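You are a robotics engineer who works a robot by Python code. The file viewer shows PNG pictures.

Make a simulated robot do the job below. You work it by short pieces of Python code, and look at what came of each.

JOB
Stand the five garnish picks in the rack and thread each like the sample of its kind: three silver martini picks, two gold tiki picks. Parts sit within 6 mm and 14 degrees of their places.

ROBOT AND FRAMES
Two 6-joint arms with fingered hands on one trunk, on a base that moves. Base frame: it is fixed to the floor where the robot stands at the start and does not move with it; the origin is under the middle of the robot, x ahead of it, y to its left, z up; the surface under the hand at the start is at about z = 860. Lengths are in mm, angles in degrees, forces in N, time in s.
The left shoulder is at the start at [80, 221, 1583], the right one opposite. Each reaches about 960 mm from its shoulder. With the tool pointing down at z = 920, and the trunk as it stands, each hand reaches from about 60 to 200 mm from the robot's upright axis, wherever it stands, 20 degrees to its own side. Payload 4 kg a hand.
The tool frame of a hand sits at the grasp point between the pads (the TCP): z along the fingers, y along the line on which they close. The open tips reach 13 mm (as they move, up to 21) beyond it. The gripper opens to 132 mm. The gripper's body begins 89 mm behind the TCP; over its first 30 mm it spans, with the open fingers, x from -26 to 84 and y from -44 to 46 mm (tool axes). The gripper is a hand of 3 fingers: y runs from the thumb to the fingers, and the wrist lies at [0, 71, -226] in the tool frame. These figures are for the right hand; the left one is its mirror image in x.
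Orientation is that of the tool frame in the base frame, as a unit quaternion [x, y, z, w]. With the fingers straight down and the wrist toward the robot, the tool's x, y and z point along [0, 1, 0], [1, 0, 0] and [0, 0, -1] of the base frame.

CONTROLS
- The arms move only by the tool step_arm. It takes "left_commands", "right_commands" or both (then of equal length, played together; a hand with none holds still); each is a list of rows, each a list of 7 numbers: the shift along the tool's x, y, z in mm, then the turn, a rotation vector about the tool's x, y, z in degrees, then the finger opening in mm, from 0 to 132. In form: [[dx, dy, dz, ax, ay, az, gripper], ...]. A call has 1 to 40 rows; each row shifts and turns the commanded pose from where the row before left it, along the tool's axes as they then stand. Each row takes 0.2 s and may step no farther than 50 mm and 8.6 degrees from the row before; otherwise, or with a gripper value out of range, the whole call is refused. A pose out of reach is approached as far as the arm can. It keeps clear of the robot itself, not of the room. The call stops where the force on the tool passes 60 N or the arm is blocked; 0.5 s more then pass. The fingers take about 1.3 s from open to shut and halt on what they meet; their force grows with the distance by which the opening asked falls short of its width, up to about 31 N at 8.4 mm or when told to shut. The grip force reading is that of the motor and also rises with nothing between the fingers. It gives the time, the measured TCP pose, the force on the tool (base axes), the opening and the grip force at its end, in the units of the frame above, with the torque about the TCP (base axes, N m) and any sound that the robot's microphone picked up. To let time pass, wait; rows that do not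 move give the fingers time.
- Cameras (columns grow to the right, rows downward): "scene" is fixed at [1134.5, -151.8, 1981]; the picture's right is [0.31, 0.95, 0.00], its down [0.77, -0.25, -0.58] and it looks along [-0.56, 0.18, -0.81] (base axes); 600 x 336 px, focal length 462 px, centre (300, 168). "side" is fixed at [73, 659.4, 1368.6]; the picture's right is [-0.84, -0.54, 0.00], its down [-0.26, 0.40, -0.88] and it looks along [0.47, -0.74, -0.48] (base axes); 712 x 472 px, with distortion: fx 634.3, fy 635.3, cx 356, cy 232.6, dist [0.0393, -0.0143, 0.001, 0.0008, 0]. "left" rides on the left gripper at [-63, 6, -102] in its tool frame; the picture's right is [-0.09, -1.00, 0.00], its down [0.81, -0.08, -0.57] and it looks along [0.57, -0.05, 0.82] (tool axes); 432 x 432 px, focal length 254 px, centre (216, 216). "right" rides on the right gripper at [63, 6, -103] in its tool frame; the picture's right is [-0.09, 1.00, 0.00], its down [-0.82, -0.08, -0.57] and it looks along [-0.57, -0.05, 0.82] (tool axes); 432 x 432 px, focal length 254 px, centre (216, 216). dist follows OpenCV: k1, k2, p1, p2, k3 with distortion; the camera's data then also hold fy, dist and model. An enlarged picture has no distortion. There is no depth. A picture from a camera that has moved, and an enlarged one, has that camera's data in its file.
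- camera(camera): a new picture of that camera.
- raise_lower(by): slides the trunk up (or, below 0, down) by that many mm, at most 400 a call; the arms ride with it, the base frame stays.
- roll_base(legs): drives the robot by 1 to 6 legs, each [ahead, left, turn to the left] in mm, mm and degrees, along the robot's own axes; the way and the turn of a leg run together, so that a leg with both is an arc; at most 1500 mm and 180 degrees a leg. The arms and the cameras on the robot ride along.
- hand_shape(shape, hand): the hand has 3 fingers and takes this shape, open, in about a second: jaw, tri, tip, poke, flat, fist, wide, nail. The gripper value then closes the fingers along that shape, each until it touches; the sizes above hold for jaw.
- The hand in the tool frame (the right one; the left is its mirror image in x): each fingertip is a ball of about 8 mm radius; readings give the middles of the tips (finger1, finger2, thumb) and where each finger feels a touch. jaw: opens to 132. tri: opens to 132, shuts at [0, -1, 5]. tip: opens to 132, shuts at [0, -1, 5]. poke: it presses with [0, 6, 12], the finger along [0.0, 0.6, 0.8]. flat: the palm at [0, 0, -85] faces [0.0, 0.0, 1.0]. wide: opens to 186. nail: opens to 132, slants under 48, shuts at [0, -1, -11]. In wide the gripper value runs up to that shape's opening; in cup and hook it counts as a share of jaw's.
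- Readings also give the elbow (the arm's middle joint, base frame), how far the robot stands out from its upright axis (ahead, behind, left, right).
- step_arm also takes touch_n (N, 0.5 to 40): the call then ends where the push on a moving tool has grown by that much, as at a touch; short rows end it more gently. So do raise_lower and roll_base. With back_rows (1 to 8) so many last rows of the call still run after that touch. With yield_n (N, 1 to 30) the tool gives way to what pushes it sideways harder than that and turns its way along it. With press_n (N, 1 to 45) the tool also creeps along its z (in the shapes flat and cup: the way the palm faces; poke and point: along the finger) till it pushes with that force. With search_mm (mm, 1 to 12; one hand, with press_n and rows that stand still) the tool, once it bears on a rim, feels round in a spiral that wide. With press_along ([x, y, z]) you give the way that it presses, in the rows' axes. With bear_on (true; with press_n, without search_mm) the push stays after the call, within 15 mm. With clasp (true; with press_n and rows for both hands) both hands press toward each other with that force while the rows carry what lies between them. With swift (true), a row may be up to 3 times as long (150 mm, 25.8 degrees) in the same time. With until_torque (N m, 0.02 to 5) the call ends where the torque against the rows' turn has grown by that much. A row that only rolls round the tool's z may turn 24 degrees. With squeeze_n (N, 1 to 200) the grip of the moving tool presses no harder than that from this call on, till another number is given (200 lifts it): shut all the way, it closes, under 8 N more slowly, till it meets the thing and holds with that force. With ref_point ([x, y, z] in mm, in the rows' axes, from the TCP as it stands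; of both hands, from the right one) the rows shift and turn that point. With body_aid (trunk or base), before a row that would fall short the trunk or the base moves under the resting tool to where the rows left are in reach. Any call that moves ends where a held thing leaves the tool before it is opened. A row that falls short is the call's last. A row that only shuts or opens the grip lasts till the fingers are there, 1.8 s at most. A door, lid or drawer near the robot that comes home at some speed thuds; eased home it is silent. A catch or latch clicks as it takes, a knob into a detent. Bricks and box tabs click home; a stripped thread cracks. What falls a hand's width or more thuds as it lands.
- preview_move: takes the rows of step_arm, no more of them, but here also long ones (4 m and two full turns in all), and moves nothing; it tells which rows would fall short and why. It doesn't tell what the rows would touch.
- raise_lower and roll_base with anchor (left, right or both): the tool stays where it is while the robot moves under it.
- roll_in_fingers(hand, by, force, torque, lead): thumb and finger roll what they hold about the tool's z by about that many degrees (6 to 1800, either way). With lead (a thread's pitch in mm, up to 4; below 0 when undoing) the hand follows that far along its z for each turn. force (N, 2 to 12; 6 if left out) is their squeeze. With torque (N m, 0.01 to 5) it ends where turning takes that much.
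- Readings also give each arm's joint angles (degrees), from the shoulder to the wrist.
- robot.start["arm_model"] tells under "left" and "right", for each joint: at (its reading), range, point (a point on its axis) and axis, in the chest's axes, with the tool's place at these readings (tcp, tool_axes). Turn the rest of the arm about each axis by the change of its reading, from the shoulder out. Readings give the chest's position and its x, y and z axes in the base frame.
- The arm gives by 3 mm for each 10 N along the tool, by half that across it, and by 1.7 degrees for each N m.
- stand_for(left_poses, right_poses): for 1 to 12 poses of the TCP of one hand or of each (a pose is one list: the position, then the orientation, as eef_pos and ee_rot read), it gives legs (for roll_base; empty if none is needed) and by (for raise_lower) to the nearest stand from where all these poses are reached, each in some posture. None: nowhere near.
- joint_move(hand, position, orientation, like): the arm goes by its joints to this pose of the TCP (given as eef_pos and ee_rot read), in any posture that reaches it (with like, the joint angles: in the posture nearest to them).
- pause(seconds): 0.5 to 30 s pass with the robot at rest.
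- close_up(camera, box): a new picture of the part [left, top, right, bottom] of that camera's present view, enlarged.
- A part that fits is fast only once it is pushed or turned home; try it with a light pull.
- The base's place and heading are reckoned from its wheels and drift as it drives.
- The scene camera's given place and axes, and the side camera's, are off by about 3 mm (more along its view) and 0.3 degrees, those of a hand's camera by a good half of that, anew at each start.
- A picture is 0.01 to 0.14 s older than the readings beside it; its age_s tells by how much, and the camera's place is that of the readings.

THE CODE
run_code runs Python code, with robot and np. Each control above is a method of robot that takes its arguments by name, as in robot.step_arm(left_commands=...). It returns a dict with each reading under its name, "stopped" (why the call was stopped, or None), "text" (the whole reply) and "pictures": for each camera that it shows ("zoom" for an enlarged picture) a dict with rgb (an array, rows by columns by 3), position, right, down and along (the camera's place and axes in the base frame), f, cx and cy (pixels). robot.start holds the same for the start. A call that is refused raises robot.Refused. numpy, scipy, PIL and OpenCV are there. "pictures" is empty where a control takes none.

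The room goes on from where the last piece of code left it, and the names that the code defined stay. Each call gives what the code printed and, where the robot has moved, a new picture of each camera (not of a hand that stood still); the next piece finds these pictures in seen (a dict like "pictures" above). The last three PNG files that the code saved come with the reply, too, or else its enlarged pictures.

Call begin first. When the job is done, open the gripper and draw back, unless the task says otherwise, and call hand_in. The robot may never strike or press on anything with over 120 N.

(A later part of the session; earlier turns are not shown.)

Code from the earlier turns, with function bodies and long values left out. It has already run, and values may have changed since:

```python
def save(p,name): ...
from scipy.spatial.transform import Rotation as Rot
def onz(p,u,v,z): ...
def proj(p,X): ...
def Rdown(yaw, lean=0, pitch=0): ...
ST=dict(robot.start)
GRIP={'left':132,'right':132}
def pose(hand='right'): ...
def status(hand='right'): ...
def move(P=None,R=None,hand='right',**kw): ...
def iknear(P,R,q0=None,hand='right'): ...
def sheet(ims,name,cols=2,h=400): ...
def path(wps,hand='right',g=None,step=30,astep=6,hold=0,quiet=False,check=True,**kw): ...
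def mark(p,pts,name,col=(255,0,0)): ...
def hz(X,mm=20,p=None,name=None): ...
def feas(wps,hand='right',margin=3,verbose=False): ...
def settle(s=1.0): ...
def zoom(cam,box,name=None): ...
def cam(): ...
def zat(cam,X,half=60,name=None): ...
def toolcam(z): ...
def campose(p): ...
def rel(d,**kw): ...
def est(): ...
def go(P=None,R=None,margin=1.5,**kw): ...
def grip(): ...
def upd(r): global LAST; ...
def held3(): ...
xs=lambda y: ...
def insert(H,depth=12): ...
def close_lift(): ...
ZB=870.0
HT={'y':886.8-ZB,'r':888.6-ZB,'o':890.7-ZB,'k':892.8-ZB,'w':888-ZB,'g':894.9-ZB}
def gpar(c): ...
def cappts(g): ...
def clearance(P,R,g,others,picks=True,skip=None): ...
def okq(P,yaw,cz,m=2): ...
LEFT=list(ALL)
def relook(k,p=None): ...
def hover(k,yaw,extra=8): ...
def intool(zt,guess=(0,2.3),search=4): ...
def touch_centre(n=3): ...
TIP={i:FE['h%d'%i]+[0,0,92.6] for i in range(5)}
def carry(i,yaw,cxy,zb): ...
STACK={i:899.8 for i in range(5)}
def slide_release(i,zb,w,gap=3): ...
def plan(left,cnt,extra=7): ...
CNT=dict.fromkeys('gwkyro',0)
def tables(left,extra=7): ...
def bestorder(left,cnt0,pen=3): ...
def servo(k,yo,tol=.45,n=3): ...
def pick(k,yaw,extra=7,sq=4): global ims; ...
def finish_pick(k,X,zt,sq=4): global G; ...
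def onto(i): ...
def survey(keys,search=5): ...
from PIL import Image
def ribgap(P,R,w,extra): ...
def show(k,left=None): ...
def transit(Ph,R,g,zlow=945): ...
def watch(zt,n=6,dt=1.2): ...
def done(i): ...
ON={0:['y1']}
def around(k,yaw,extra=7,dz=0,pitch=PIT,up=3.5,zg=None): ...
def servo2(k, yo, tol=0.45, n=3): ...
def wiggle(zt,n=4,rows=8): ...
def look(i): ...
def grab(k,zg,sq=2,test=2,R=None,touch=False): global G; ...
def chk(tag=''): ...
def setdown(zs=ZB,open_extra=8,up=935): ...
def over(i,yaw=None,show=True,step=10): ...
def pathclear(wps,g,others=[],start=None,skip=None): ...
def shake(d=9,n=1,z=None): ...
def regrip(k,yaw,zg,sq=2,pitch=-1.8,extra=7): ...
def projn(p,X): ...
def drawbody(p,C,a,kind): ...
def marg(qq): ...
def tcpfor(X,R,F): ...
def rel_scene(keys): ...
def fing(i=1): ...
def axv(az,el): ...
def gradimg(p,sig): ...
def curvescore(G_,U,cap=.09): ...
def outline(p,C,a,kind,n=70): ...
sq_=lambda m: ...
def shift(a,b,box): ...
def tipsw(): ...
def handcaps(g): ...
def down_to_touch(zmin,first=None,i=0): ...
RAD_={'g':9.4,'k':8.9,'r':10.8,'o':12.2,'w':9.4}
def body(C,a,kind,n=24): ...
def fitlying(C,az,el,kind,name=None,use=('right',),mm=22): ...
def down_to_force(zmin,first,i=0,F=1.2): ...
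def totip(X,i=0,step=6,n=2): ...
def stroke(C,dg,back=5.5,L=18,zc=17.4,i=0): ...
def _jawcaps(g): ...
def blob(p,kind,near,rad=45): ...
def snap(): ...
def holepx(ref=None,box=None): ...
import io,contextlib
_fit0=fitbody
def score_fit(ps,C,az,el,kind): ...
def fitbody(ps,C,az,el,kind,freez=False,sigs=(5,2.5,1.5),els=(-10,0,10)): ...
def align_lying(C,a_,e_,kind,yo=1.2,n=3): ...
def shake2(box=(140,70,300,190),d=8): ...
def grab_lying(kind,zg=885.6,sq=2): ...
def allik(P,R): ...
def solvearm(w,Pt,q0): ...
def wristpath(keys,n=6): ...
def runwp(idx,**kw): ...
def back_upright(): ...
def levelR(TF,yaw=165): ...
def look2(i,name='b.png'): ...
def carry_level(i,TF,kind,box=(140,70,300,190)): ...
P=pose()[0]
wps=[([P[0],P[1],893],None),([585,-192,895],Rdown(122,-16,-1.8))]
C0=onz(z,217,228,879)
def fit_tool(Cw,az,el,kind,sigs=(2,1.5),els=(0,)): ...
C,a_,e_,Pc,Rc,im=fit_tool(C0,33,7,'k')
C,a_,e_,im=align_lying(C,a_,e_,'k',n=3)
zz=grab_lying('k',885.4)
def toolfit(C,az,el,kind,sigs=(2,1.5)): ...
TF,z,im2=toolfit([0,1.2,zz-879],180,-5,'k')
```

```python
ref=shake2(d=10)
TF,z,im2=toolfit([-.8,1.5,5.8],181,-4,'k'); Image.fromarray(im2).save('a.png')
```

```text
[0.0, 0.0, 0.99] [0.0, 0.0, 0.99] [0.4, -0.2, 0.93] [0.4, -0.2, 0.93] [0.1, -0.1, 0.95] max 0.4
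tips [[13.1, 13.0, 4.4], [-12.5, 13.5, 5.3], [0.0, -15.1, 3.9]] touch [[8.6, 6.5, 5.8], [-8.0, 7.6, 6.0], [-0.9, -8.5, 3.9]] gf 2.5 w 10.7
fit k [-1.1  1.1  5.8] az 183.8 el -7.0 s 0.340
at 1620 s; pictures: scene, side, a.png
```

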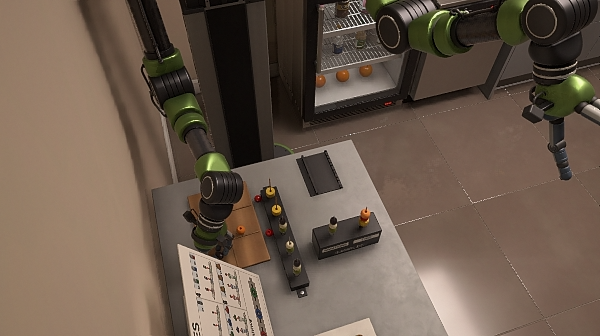

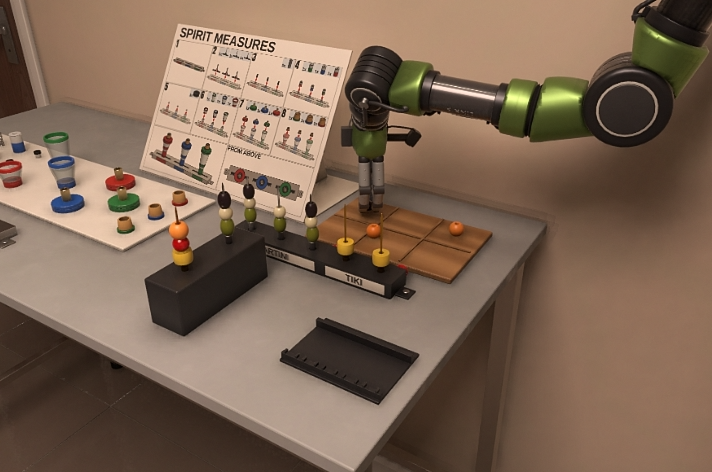

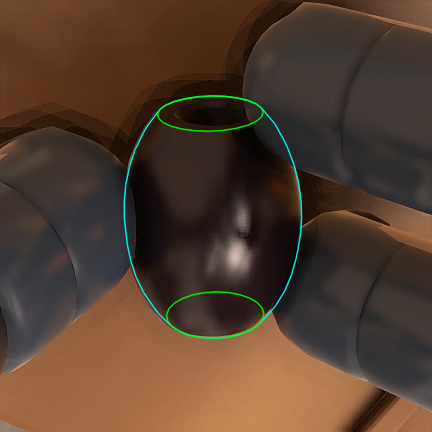

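```python
def relay(kind,TF,zg=885.9,g=22):
    rel([0,0,885.7-est()[0][2]],step=1,quiet=True); settle(.5); print(est()[0],ST['right_wrist_force'])
    move(g=15,quiet=True); settle(.5); move(g=g,quiet=True); rel([0,0,3],quiet=True); settle(.6)
    Pc,Rc=est()[:2]; a=Rc@axv(*TF[1:])
    return np.r_[(Pc+Rc@TF[0])[:2],ZB+RAD_[kind]],np.degrees(np.arctan2(a[1],a[0])),np.degrees(np.arcsin(a[2]))
C,a_,e_=relay('k',TF)
C,a_,e_,im=align_lying(C,a_,e_,'k',n=3)
zz=grab_lying('k',886.0); ref=shake2(d=10); ref=shake2(d=10)
TF,z,im2=toolfit([-.5,1.3,zz-879.3],181,-6,'k'); sheet([im,im2],'a.png',cols=2,h=432)
```

```text
[ 582.5 -192.2  885.3] [-0.1, -0.1, -0.5]
  fit [ 581.8 -190.9  879.1] az 37.4 el 12.1 s 0.358 in tool [0.3 1.5 9.9] z 889.0
  at [ 583.5 -191.7  885.7] None [-0.6, -0.3, 0.2]
tips [[11.6, 11.7, 5.0], [-11.0, 13.3, 5.1], [0.6, -15.1, 3.5]] touch [[8.2, 7.2, 8.0], [-8.0, 7.7, 5.2], [-0.4, -8.4, 5.5]] gf 1.9 w 10.8
[0.0, 0.0, 0.99] [0.0, 0.0, 0.99] [0.0, 0.0, 0.98] [0.0, 0.0, 0.97] [0.0, 0.0, 0.99] max 0
tips [[11.6, 11.7, 5.0], [-11.0, 13.3, 5.1], [0.6, -15.1, 3.5]] touch [[7.7, 6.7, 8.4], [-7.6, 7.8, 6.0], [0.3, -7.8, 4.7]] gf 2.4 w 10.7
[0.0, 0.0, 0.99] [0.0, 0.0, 0.96] [0.0, 0.0, 0.97] [0.0, 0.0, 0.96] [0.0, 0.0, 0.99] max 0
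tips [[11.6, 11.7, 5.0], [-11.0, 13.3, 5.1], [0.6, -15.1, 3.5]] touch [[7.9, 7.4, 7.8], [-8.4, 8.3, 6.3], [-0.3, -7.6, 5.3]] gf 1.9 w 10.7
fit k [-0.4  1.1  6.4] az 185.1 el -11.8 s 0.315
at 1638 s; pictures: scene, side, a.png
```

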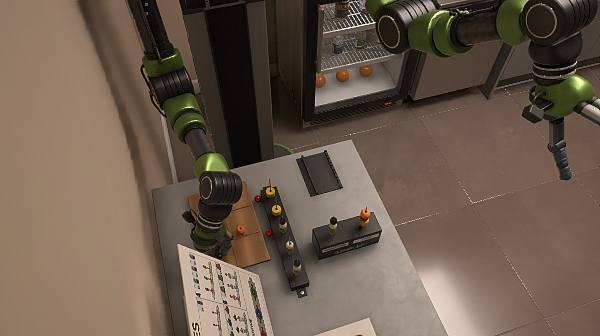

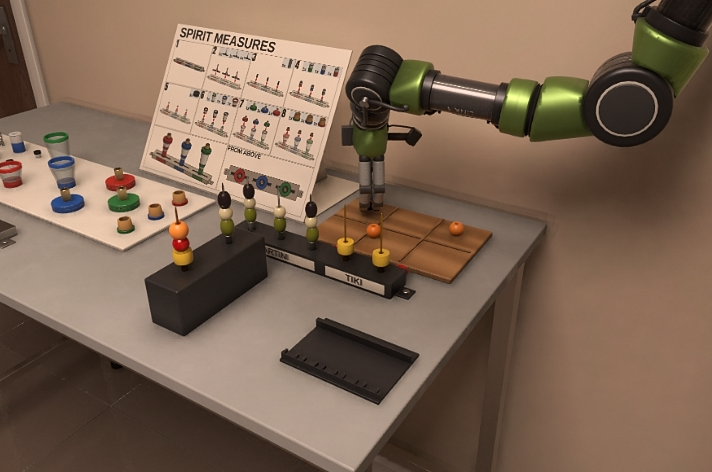

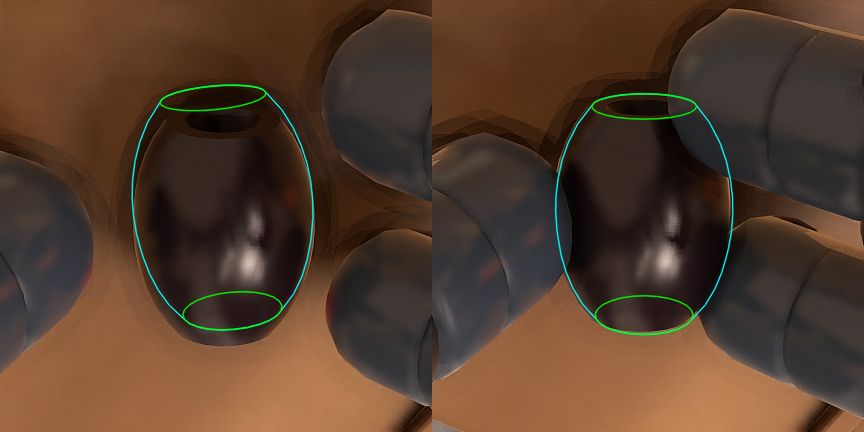

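```python
HOLD='k2'; TF=(TF[0],184.,-11.)
TIP[3]=TIP[3]+[-1,.3,-1]
RL,Pt=carry_level(3,TF,'k'); views=look2(3)
```

```text
[ -0.   9.   0.  73.  92. -34. 163.] [633.9 -21.7 993.5] (np.float64(4.381356521521905), 'h2')
(1.4000000000000001, 1.4000000000000001, 0.47) [[11.6, 11.7, 5.0], [-11.0, 13.3, 5.1], [0.6, -15.1, 3.5]] True
(0.4, 1.4000000000000001, 0.24) [[11.6, 11.7, 5.0], [-11.0, 13.3, 5.1], [0.6, -15.1, 3.5]] True
(0.6000000000000001, 1.4000000000000001, 0.55) [[11.6, 11.7, 5.0], [-11.0, 13.3, 5.1], [0.6, -15.1, 3.5]] True
(1.4000000000000001, 1.4000000000000001, 0.38) [[11.6, 11.7, 5.0], [-11.0, 13.3, 5.1], [0.6, -15.1, 3.5]] True
aim [633.9 -21.7 993.5] at [633.7 -21.2 993.3]
right P [633.8 -21.8 992. ] z [0.26, 0.95, -0.2] q [0, 8, 0, 74, 91, -34, 164] F [-0.3, -0.5, 0.1] w 10.8 gf 2.6 chest [4.3, 2.0, 1485.3] t 1657.5
tips [[11.6, 11.7, 5.0], [-11.0, 13.3, 5.1], [0.6, -15.1, 3.5]] touch [[8.1, 5.8, 7.8], [-7.7, 7.0, 5.3], [-0.1, -7.9, 4.7]] gf 2.6 w 10.8
at 1658 s; pictures: scene, right, side, b.png
```

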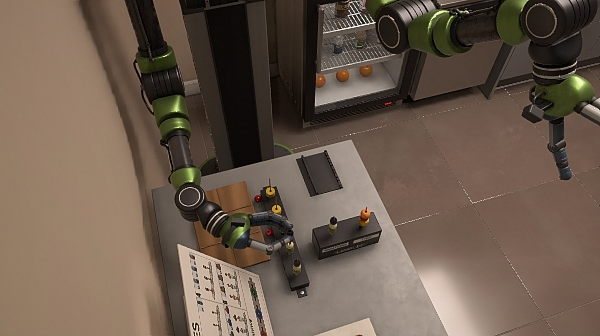

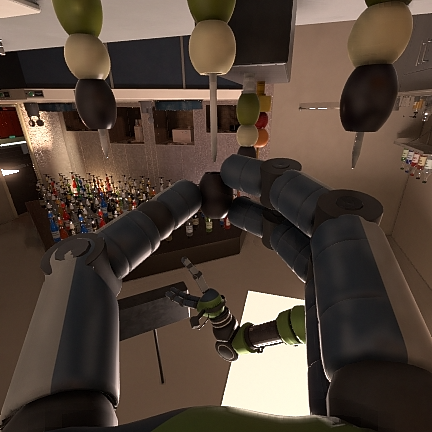

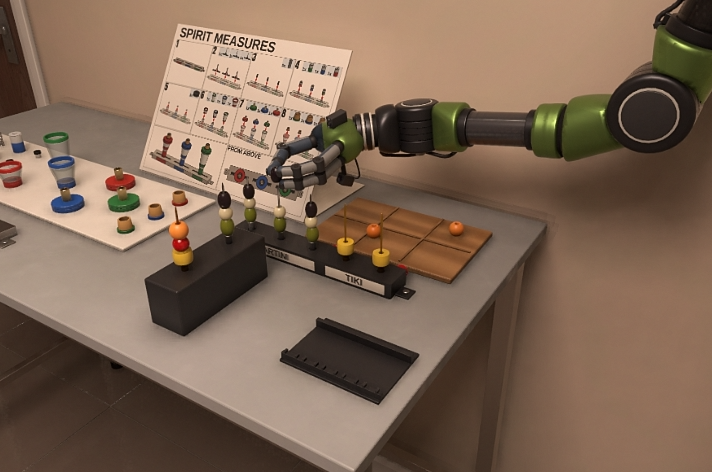

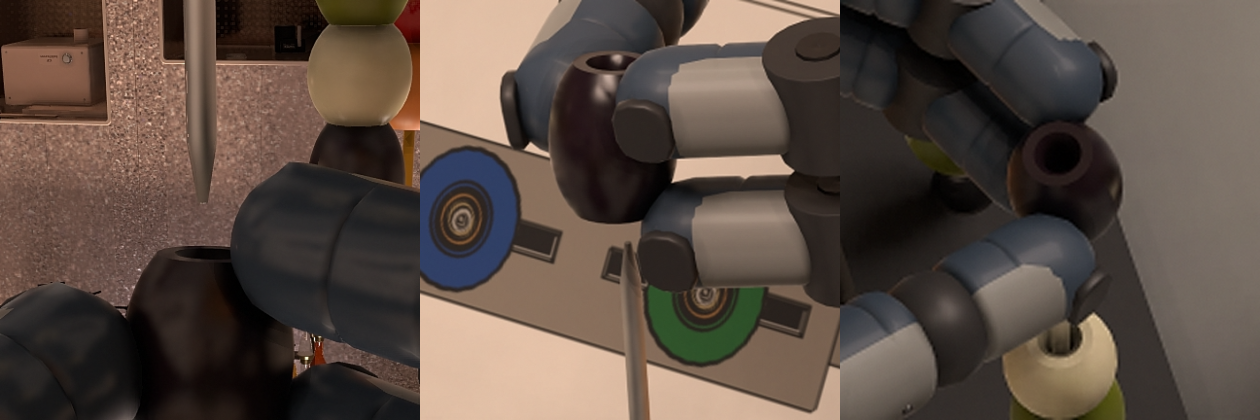

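```python
P,R=pose(); Cw=P+R@TF[0]
R2=R@Rot.from_euler('y',4,degrees=True).as_matrix(); P2=Cw+[-.5,-1.4,-1.5]-R2@TF[0]
print(R2[:,2],iknear(P2,R2))
go(P2,R2,step=1.5,astep=1.5,quiet=True); settle(.6); status(); views=look2(3)
```

```text
[ 0.3  0.9 -0.3] [ -0.6   8.5   0.   75.2  83.4 -33.2 168.9]
right P [633.  -23.4 992.7] z [0.25, 0.93, -0.26] q [-1, 8, 0, 77, 82, -34, 171] F [0.1, 0.5, -0.5] w 10.8 gf 2.1 chest [4.3, 2.0, 1485.3] t 1659.1
at 1659 s; pictures: scene, right, side, b.png
```

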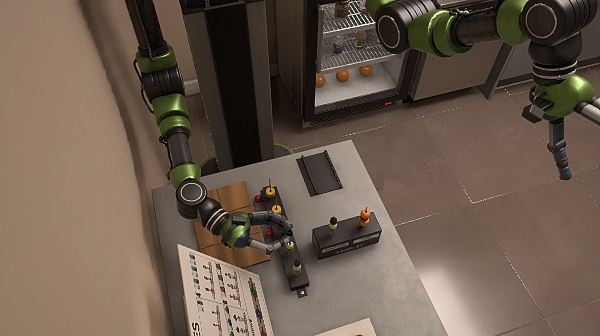

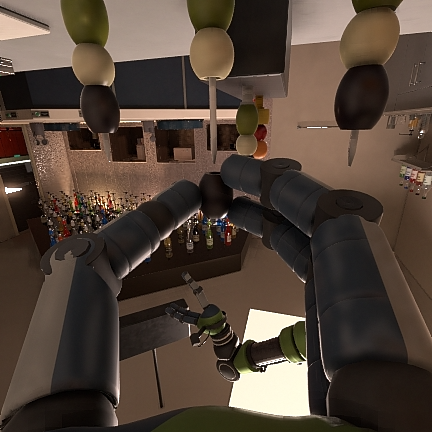

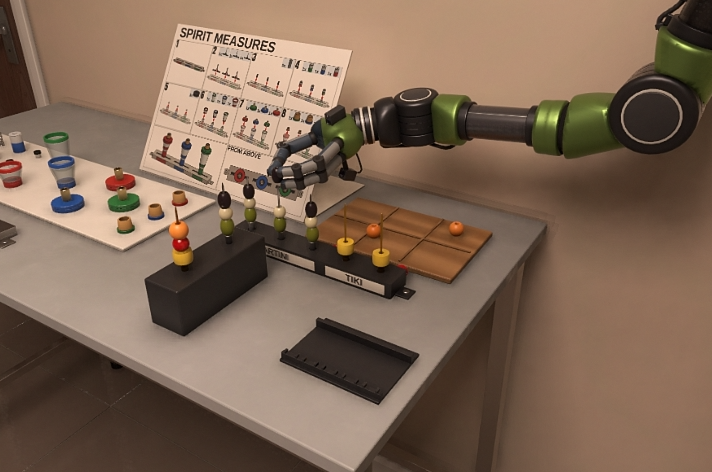

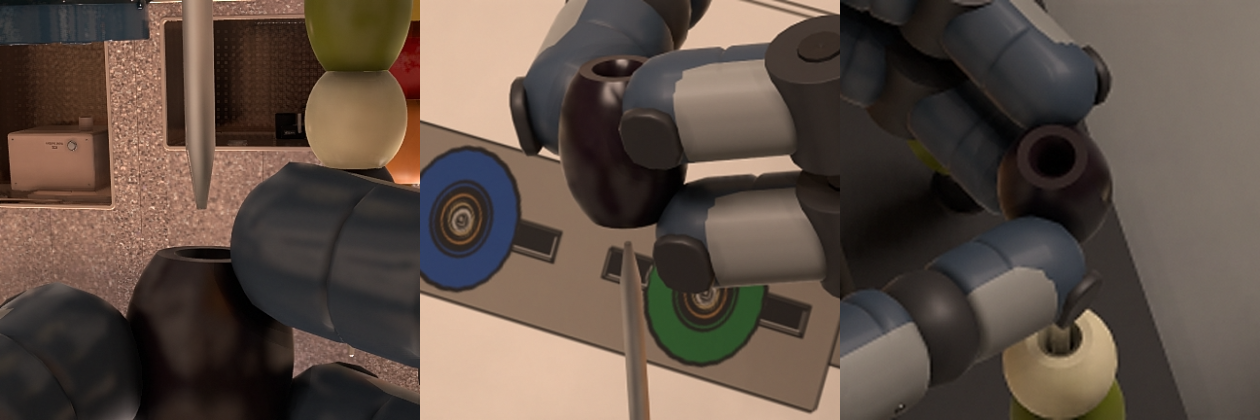

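```python
r=rel([0,0,-25],step=1.2,touch_n=1.8,quiet=True); print(r.get('stopped')); settle(.6); status(); grip(); views=look2(3)
```

```text
None
right P [632.9 -22.9 967. ] z [0.25, 0.93, -0.26] q [0, 8, 0, 72, 89, -33, 163] F [0.1, 0.0, -0.2] w 10.8 gf 2.6 chest [4.3, 2.0, 1485.3] t 1664.3
tips [[11.6, 11.7, 5.0], [-11.0, 13.3, 5.1], [0.6, -15.1, 3.5]] touch [[9.1, 6.1, 8.3], [-8.0, 8.0, 5.0], [0.0, -8.0, 4.8]] gf 2.6 w 10.8
at 1664 s; pictures: scene, right, side, b.png
```

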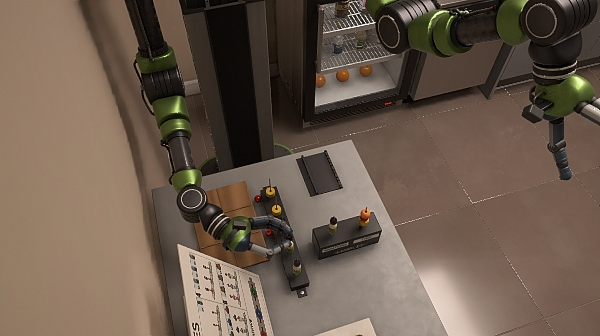

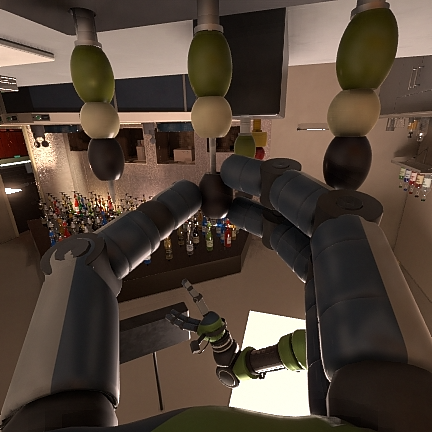

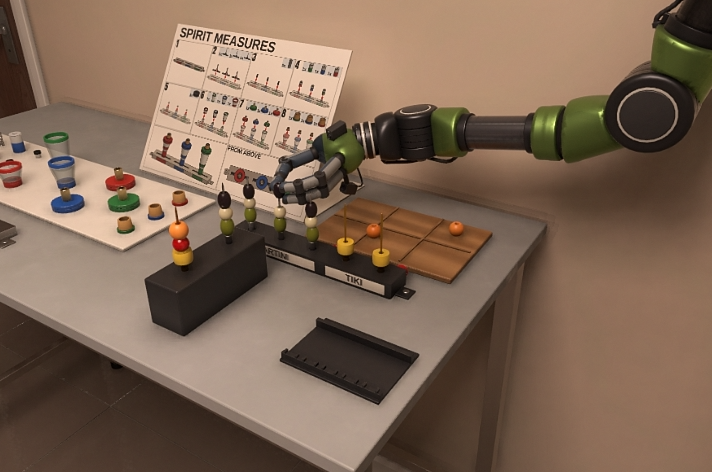

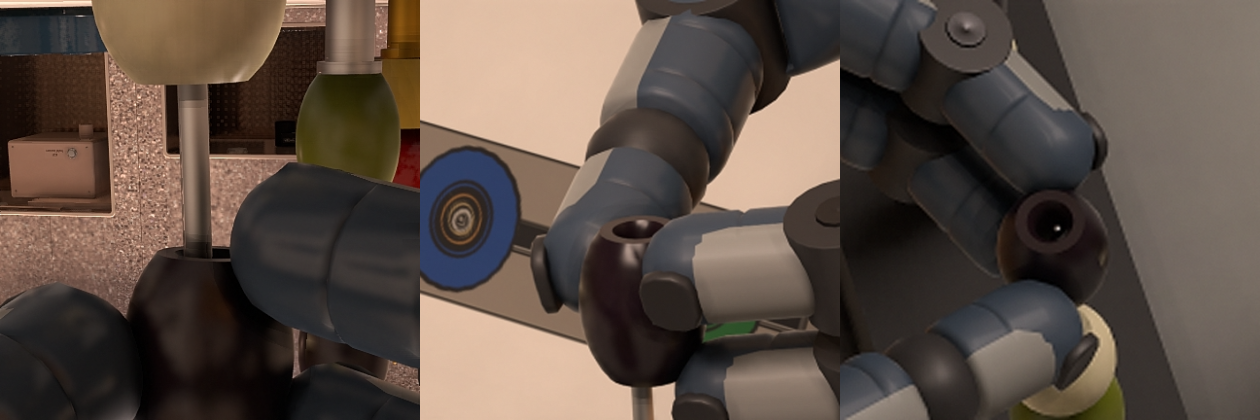

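```python
move(g=22,quiet=True); settle(1); grip()
rel([-5,-19,2],step=4,quiet=True)
go(pose()[0]+[0,-3,10],Rdown(165,-83),step=6,astep=3,quiet=True)
LEFT.remove('k2'); STACK[3]+=HT['k']; CNT['k']+=1; ON[3].append('k2')
back_upright()
b=zat('side',[600,-15,930],110); save(b,'a.png'); print(LEFT)
```

```text
tips [[12.1, 19.4, 5.0], [-11.6, 19.4, 6.3], [0.3, -20.2, 4.2]] touch None gf 0.1 w 21.3
right P [ 596.5  -80.6 1019.7] z [0.74, 0.51, -0.43] q [-13, -11, 0, 104, 118, 16, 116] F [-0.3, -0.6, 0.4] w 21.3 gf 0.0 chest [4.7, 1.6, 1485.1] t 1673.4
right P [ 559.2 -129.9 1010.5] z [0.07, 0.0, -1.0] q [-19, 10, 0, 105, 145, 88, 54] F [-0.2, 1.1, 0.0] w 21.3 gf 0.1 chest [5.7, 1.2, 1484.3] t 1676.9
['r2', 'r1', 'o2', 'o1']
at 1677 s; pictures: scene, right, side, a.png
```

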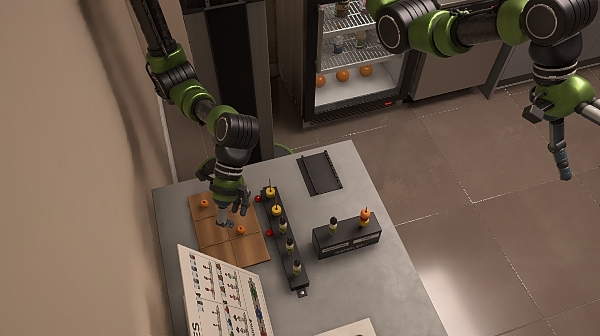

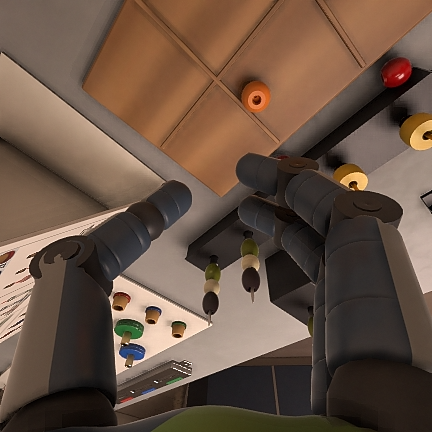

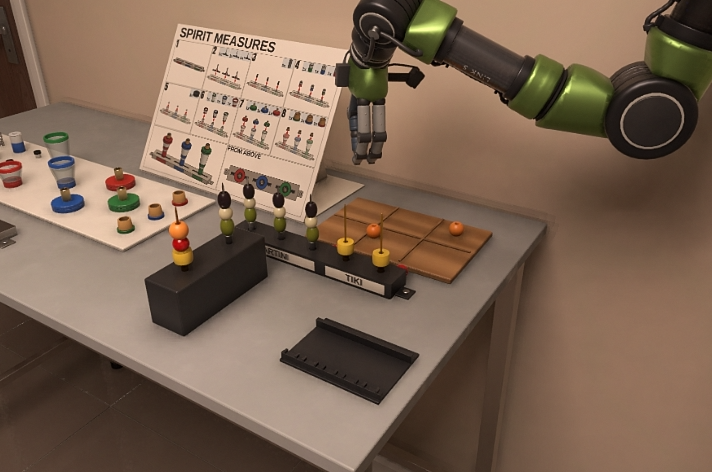

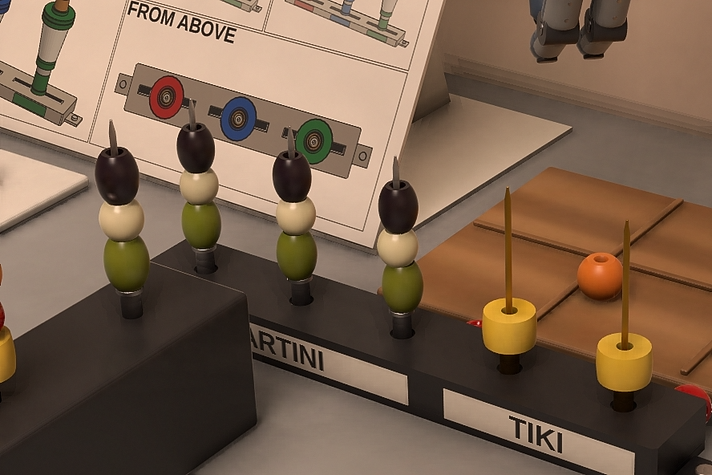

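```python
move([530,-150,960],Rdown(130),step=20,quiet=True)
upd(robot.raise_lower(by=95)); status()
go([500,-130,1000],Rdown(100),step=20,quiet=True)
GRIP['right']=132; upd(robot.hand_shape(shape='flat',hand='right')); settle(2); grip()
t=np.array(ST['right_fingertips']); F1=np.array([12,t[:2,1].mean(),16.2])
for yaw in (85,90,95,100):
    R=Rdown(yaw,0,-5); s=''
    for x in (578,500,463,415):
        Pa=tcpfor([x,-52.5,870.5],R,F1); qq=iknear(Pa,R,np.array([-30,15,0,75,140,100,110.])); q2=iknear(Pa+[0,0,45],R,np.array([-30,15,0,75,140,100,110.]))
        c=clearance(Pa,R,'flat',['o1'])
        s+='%d: %s %s %.1f%s | '%(x,None if qq is None else round(marg(qq)),None if q2 is None else round(marg(q2)),c[0],c[1])
    print(yaw,s)
```

```text
right P [ 531.1 -148.6 1051.4] z [0.0, -0.0, -1.0] q [-17, 7, 0, 101, 144, 89, 62] F [-0.3, 0.0, 0.1] w 21.3 gf 0.0 chest [3.9, 0.5, 1580.0] t 1679.8
tips [[11.5, 26.3, 16.3], [-11.6, 24.8, 15.9], [-0.1, 24.4, 1.3]] touch None gf 0.1 w 0.3
85 578: 16 15 1.7rack | 500: 14 13 1.7rack | 463: 14 11 1.7rack | 415: 13 8 5.1rack | 
90 578: 17 16 1.7rack | 500: 16 16 1.7rack | 463: 15 13 1.7rack | 415: 14 10 3.1rack | 
95 578: 19 17 1.0rack | 500: 17 17 1.0rack | 463: 16 16 1.0rack | 415: 16 13 1.0rack | 
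100 578: 20 18 -1.0rack | 500: 18 18 -1.0rack | 463: 17 18 -1.0rack | 415: 17 15 -1.0rack |
at 1685 s; pictures: scene, right, left, side
```

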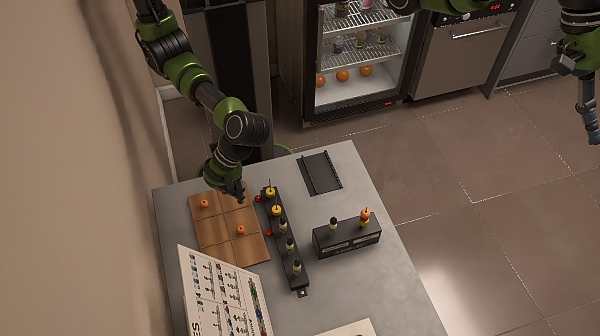

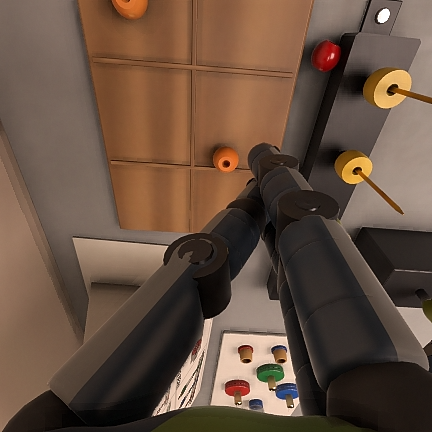

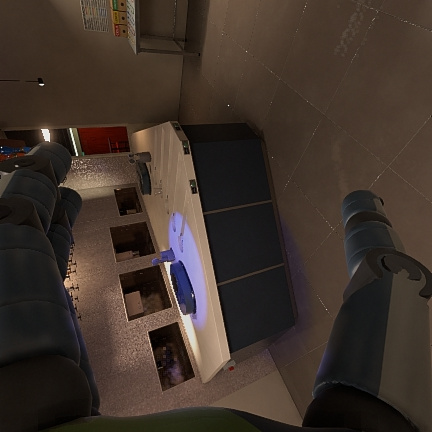

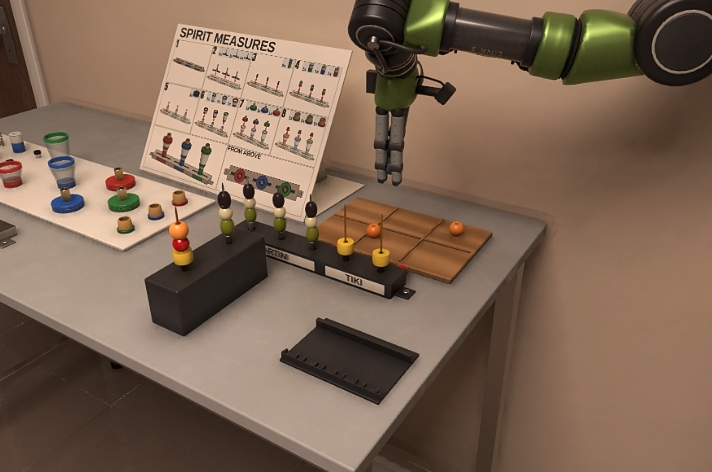

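```python
R=Rdown(86,0,-8); Pa=tcpfor([464.5,-53.5,870.5],R,F1)
wps=[(Pa+[0,-25,90],R),(Pa+[0,-2,40],R),(Pa+[0,0,27],R)]
print(pathclear(wps+[(Pa,R),(Pa+[-50,0,0],R)],'flat',['o1','o2'])); assert feas(wps+[(Pa,R),(Pa+[-50,0,0],R)])
path(wps,step=14,quiet=True); settle(.6); T,p=tipsw(); print(T)
C2=blob(p,'r',np.array([441,-50,871]),40); print(C2)
z=hz([450,-52,872],40,p); mark(z,[[x,-39.5,z_] for x in (430,450,470) for z_ in (860,885.8)]+[[x,-70.5,870] for x in (430,450,470)],'a.png',(0,255,255))
```

```text
(3.6, 'rack', [437.0, -82.0, 883.0])
[[464.  -51.8 897.5]
 [486.9 -55.  897.7]
 [475.8 -57.9 911.8]]
[441.5 -50.7 871. ]
at 1687 s; pictures: scene, right, side, a.png
```

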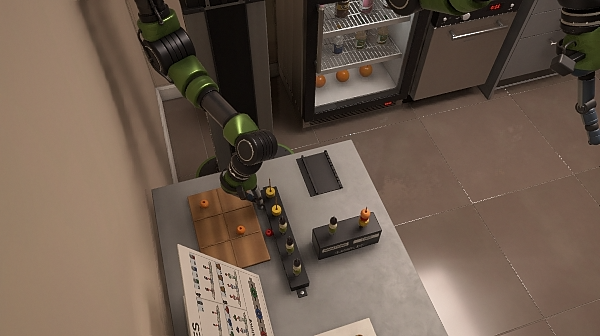

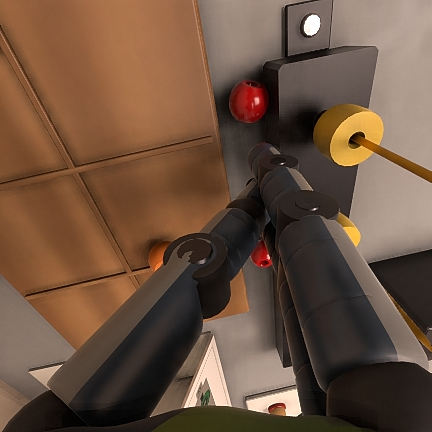

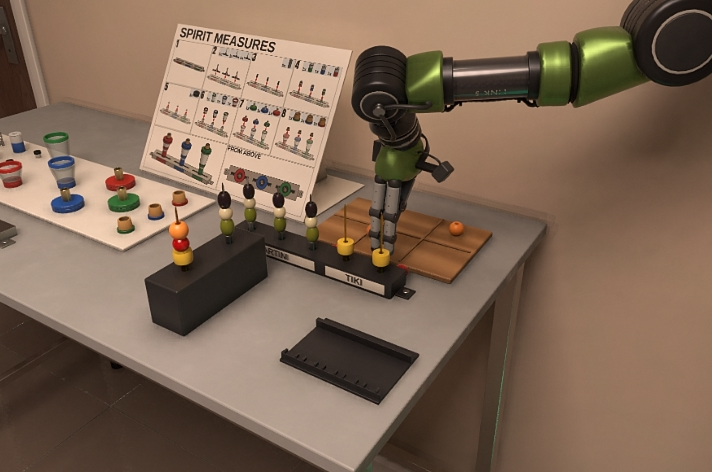

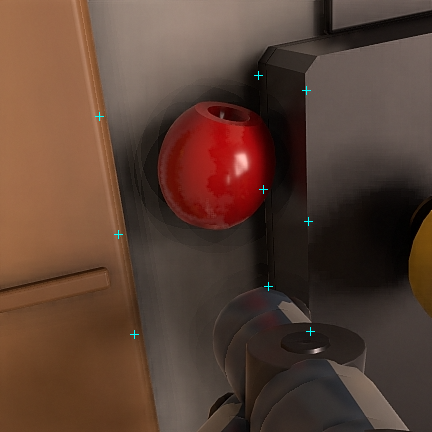

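```python
r=rel([0,-52.8-T[0,1],871.3-T[0,2]],step=2,touch_n=2,quiet=True); print(r.get('stopped')); settle(.5); T,p=tipsw(); print(T[0],ST['right_wrist_force'])
ims=[]
def pushto(x,y,z=870.6,step=1.5):
    T,p=tipsw(); r=rel([x-T[0,0],np.clip(y-T[0,1],-1.5,1.5),np.clip(z-T[0,2],-1,1)*.7],step=step,touch_n=2.5,quiet=True); settle(.5); T,p=tipsw()
    C=blob(p,'r',np.array([T[0,0]-19,-51,870.5]),45); print(np.round(T[0],1),'cherry',np.round(C,1),ST['right_wrist_force'],r.get('stopped')); 
    ims.append(hz(T[0]-[16,0,0],26,p)['rgb']); return C,r.get('stopped')
for x in (455,445,435,425):
    C2,st=pushto(x,-52.8)
    if st: break
sheet(ims,'a.png',cols=4,h=340)
```

```text
None
[464.  -51.8 871.8] [-0.3, 0.0, -0.5]
[454.9 -53.1 870.9] cherry [437.5 -49.8 870.5] [0.0, 0.3, -0.3] None
[444.7 -52.2 871.3] cherry [427.  -47.9 870.5] [0.0, 0.2, 0.4] None
[436.2 -52.3 870.9] cherry [419.4 -46.4 870.5] [-0.4, -0.3, 0.1] None
[424.1 -54.1 870.9] cherry [408.6 -44.5 870.5] [0.4, 0.0, 0.6] None
at 1701 s; pictures: scene, right, side, a.png
```

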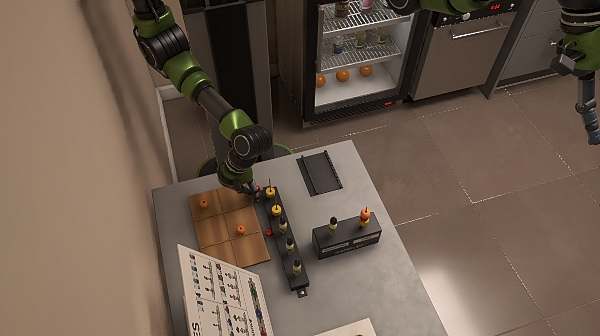

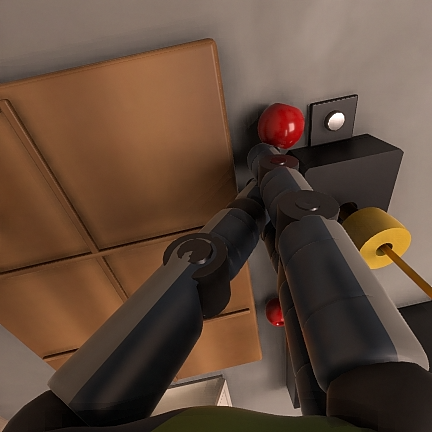

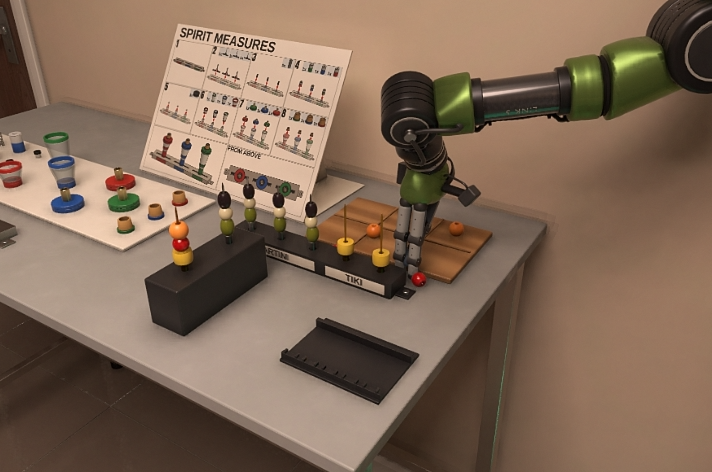

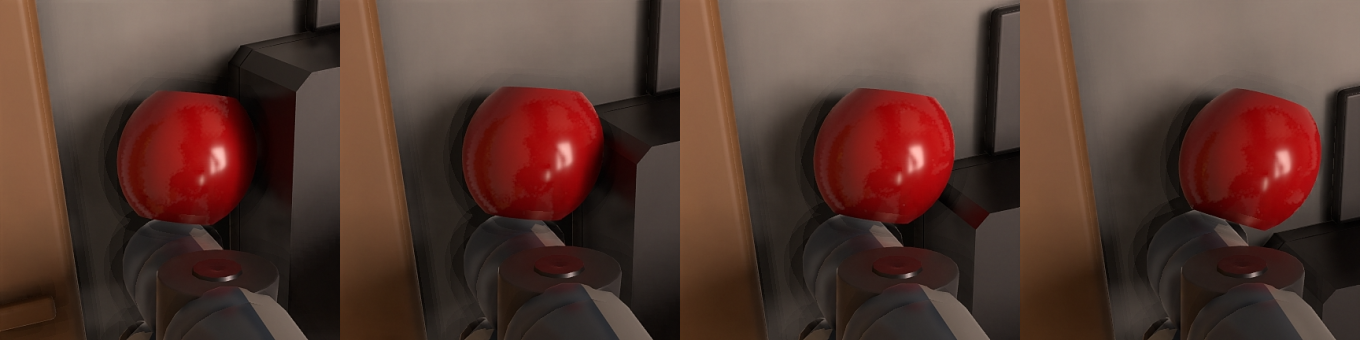

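```python
ims=[]
r=rel([2,0,0],quiet=True); r=rel([0,4,0],step=1.5,touch_n=2,quiet=True); print(r.get('stopped'))
for x in (418,408):
    C2,st=pushto(x,-49.5)
    if st: break
rel([5,-2,0],step=2,quiet=True); rel([0,0,30],step=6,quiet=True); rel([0,-12,0],step=6,quiet=True); settle(.8)
p=cam(); C2=blob(p,'r',np.array([C2[0],C2[1],870.8]),60); print(C2); ims.append(hz(C2,20,p)['rgb']); ims.append(sq_(zat('side',C2,22)['rgb']))
sheet(ims,'a.png',cols=4,h=340)
```

```text
None
[418.  -49.9 870.6] cherry [400.9 -42.5 870.5] [0.6, 0.5, -0.1] None
[408.2 -48.1 870.3] cherry [392.6 -38.5 870.5] [0.3, 0.0, 0.2] None
[393.8 -38.5 870.8]
at 1711 s; pictures: scene, right, side, a.png
```

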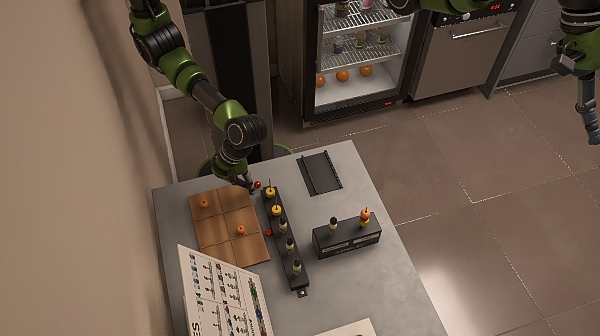

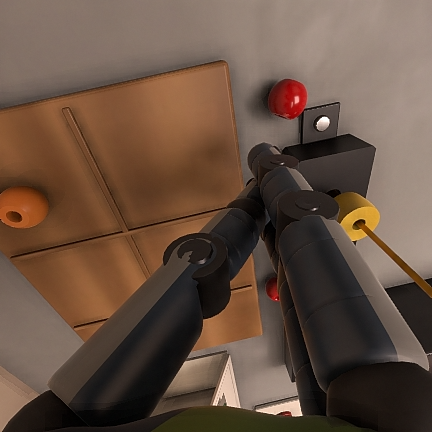

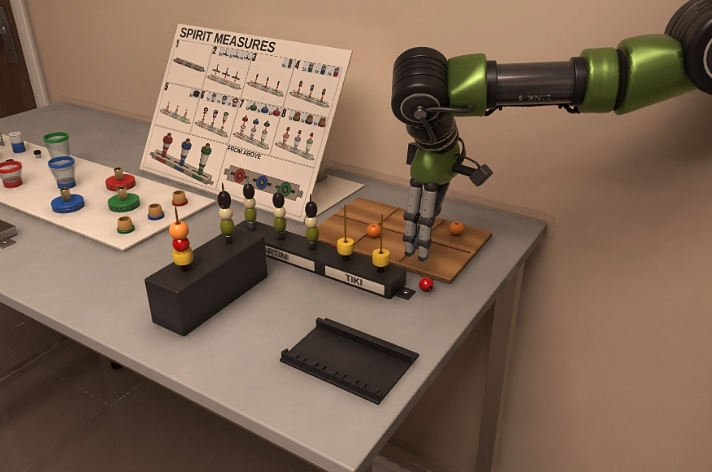

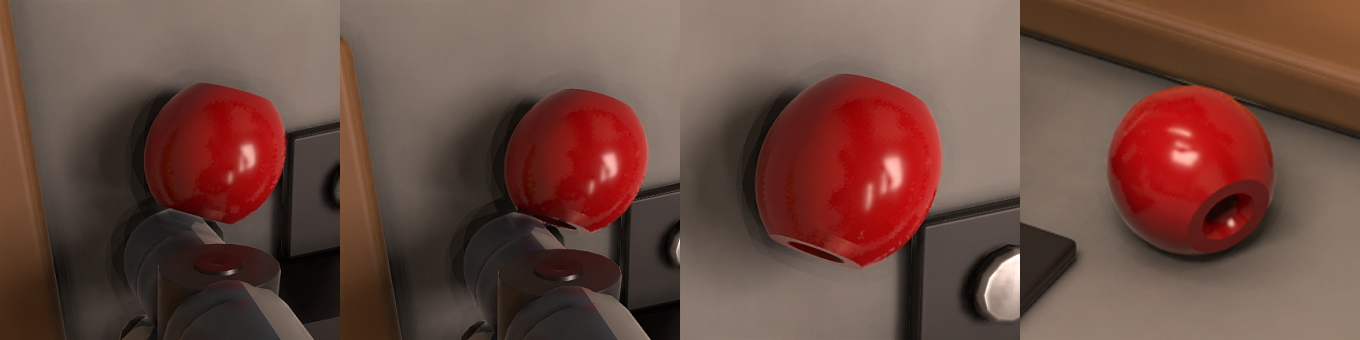

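```python
p=cam(); zr=hz(C2,20,p); sr=zat('side',C2,22)
R2f=_fit0([zr,sr],np.array([C2[0],C2[1],870.7]),-30,15,'r',False,(3,2,1.5))
ims=[drawbody(zr,R2f[0],axv(*R2f[1:]),'r'),sq_(drawbody(sr,R2f[0],axv(*R2f[1:]),'r'))]
Cr=R2f[0]; dr=-axv(R2f[1],0)
T,p=tipsw(); print(T)
X0=Cr-dr*3.5+[0,0,27]
rel([X0[0]-T[1,0],X0[1]-T[1,1],0],step=6,quiet=True); totip(X0,1); T,p=tipsw(); print(T,X0)
ims.append(hz(Cr,26,p)['rgb']); ims.append(sq_(zat('side',Cr+[0,0,10],28)['rgb'])); sheet(ims,'a.png',cols=4,h=340)
```

```text
fit r [394.1 -39.8 870.7] az -25.4 el 16.3 s 0.290
[[413.3 -62.3 900.8]
 [436.2 -65.5 900.9]
 [425.1 -68.5 915.1]]
[[374.3 -38.1 897.3]
 [397.2 -41.3 897.4]
 [386.1 -44.3 911.5]] [397.2 -41.3 897.7]
at 1714 s; pictures: scene, right, side, a.png
```

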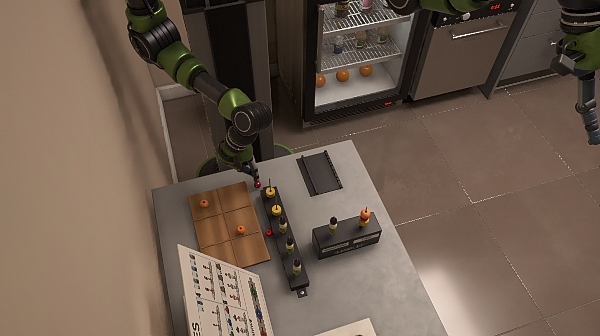

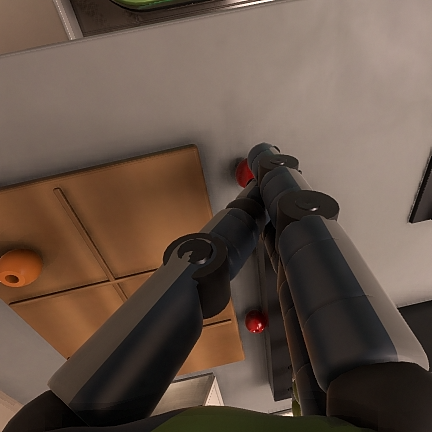

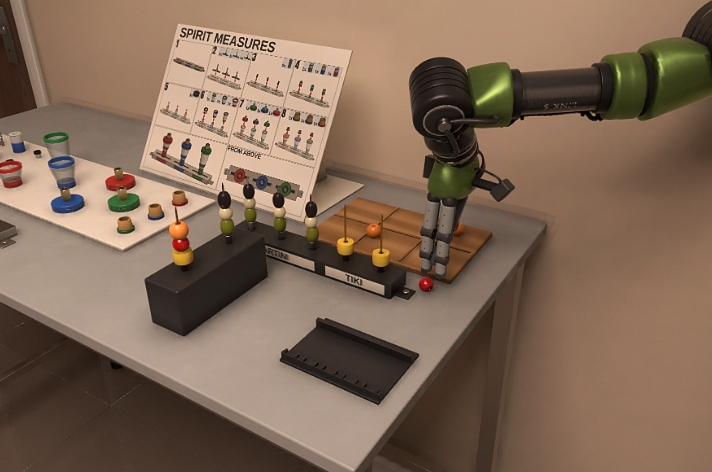

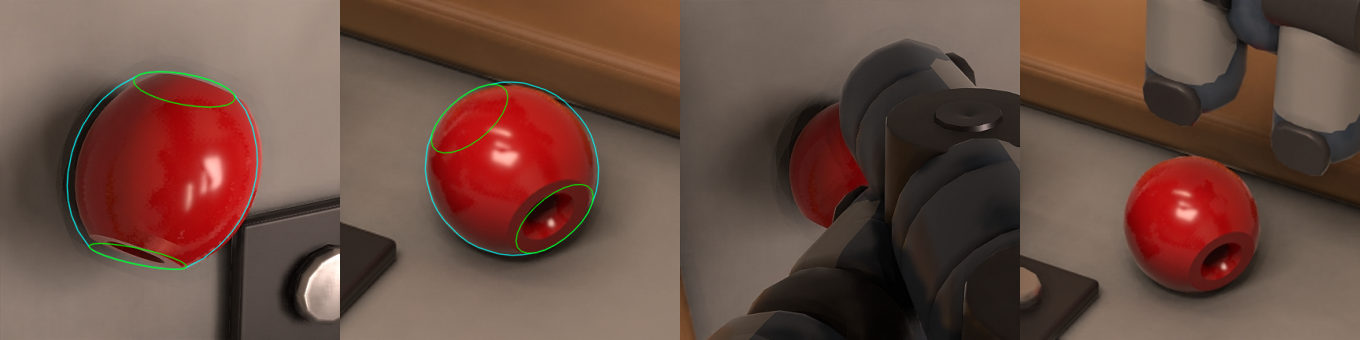

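```python
dr=axv(150,0); rel([0,.6,0],quiet=True)
T=down_to_force(886,890.3,1,F=1.0)
sv=lambda: sq_(zat('side',Cr+dr*8+[0,0,8],24)['rgb'])
ims=[sv()]
for s,dz in ((7,.3),(7,0),(7,-.3)):
    rel(dr*s+[0,0,dz],step=1,quiet=True); settle(.6); print(np.round(tipsw()[0][1],1),ST['right_wrist_force']); ims.append(sv())
sheet(ims,'a.png',cols=4,h=340)
```

```text
[397.4 -40.1 890.4] [-0.3, 0.1, 0.1]
   [397.6 -41.1 888.7] [0.0, 0.8, 0.0]
   [397.1 -40.5 887.8] [0.3, -0.1, 0.2]
   [398.1 -42.1 887.1] [-0.2, 0.0, -0.1]
   [396.9 -41.1 886.8] [0.4, 0.4, 0.8]
   [396.8 -40.3 885.9] [0.0, 0.4, 2.7]
[391.  -36.8 886.3] [-0.4, -0.5, 2.1]
[385.4 -34.2 885.3] [-0.1, 0.1, 1.7]
[378.1 -29.9 885. ] [0.3, -0.1, -0.1]
at 1730 s; pictures: scene, right, side, a.png
```

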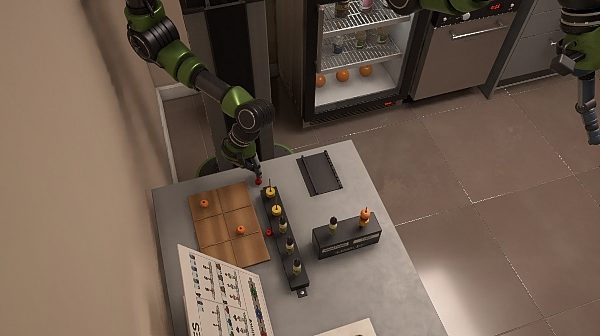

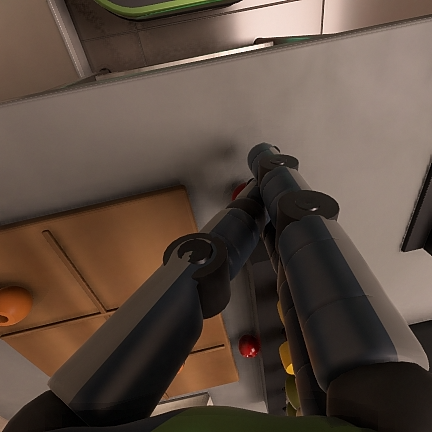

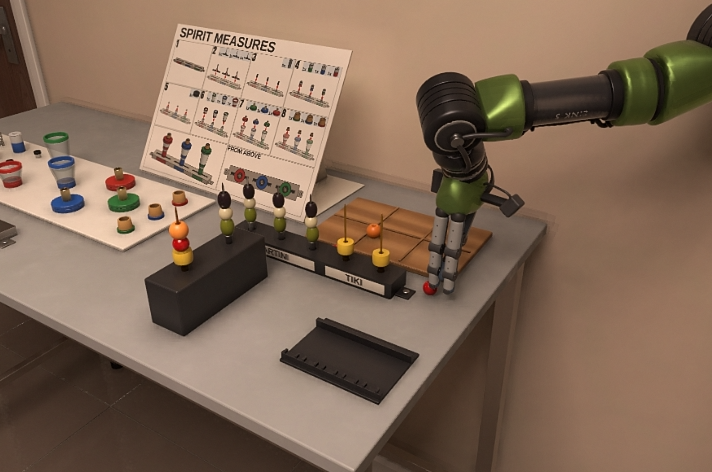

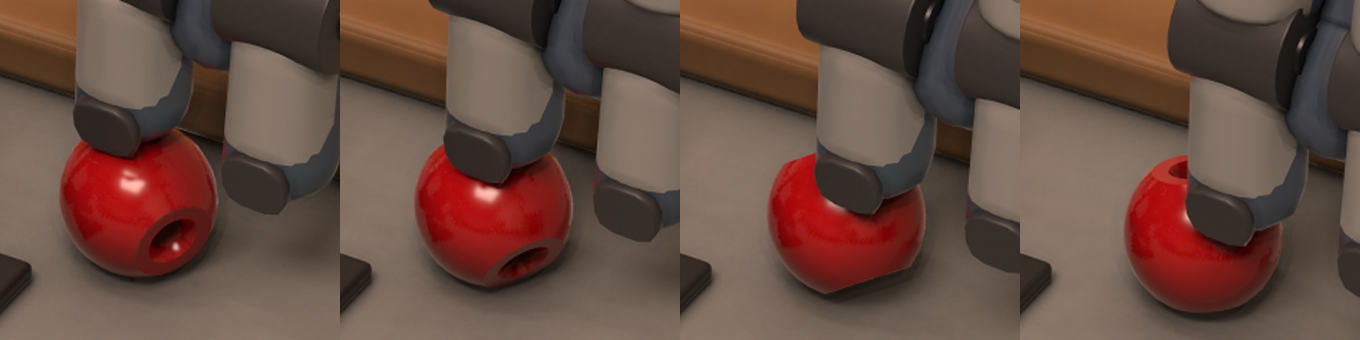

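```python
rel([0,0,4],step=1,quiet=True); rel([0,0,14],step=4,quiet=True); settle(1)
ims=[sv()]; rel([25,-25,10],step=8,quiet=True); settle(.6); p=cam(); C2=blob(p,'r',np.array([385,-34,869.5]),40); print(C2); ims.append(hz(C2,20,p)['rgb']); sheet(ims,'a.png',cols=2,h=400)
```

```text
[383.  -31.5 869.5]
at 1736 s; pictures: scene, right, side, a.png
```

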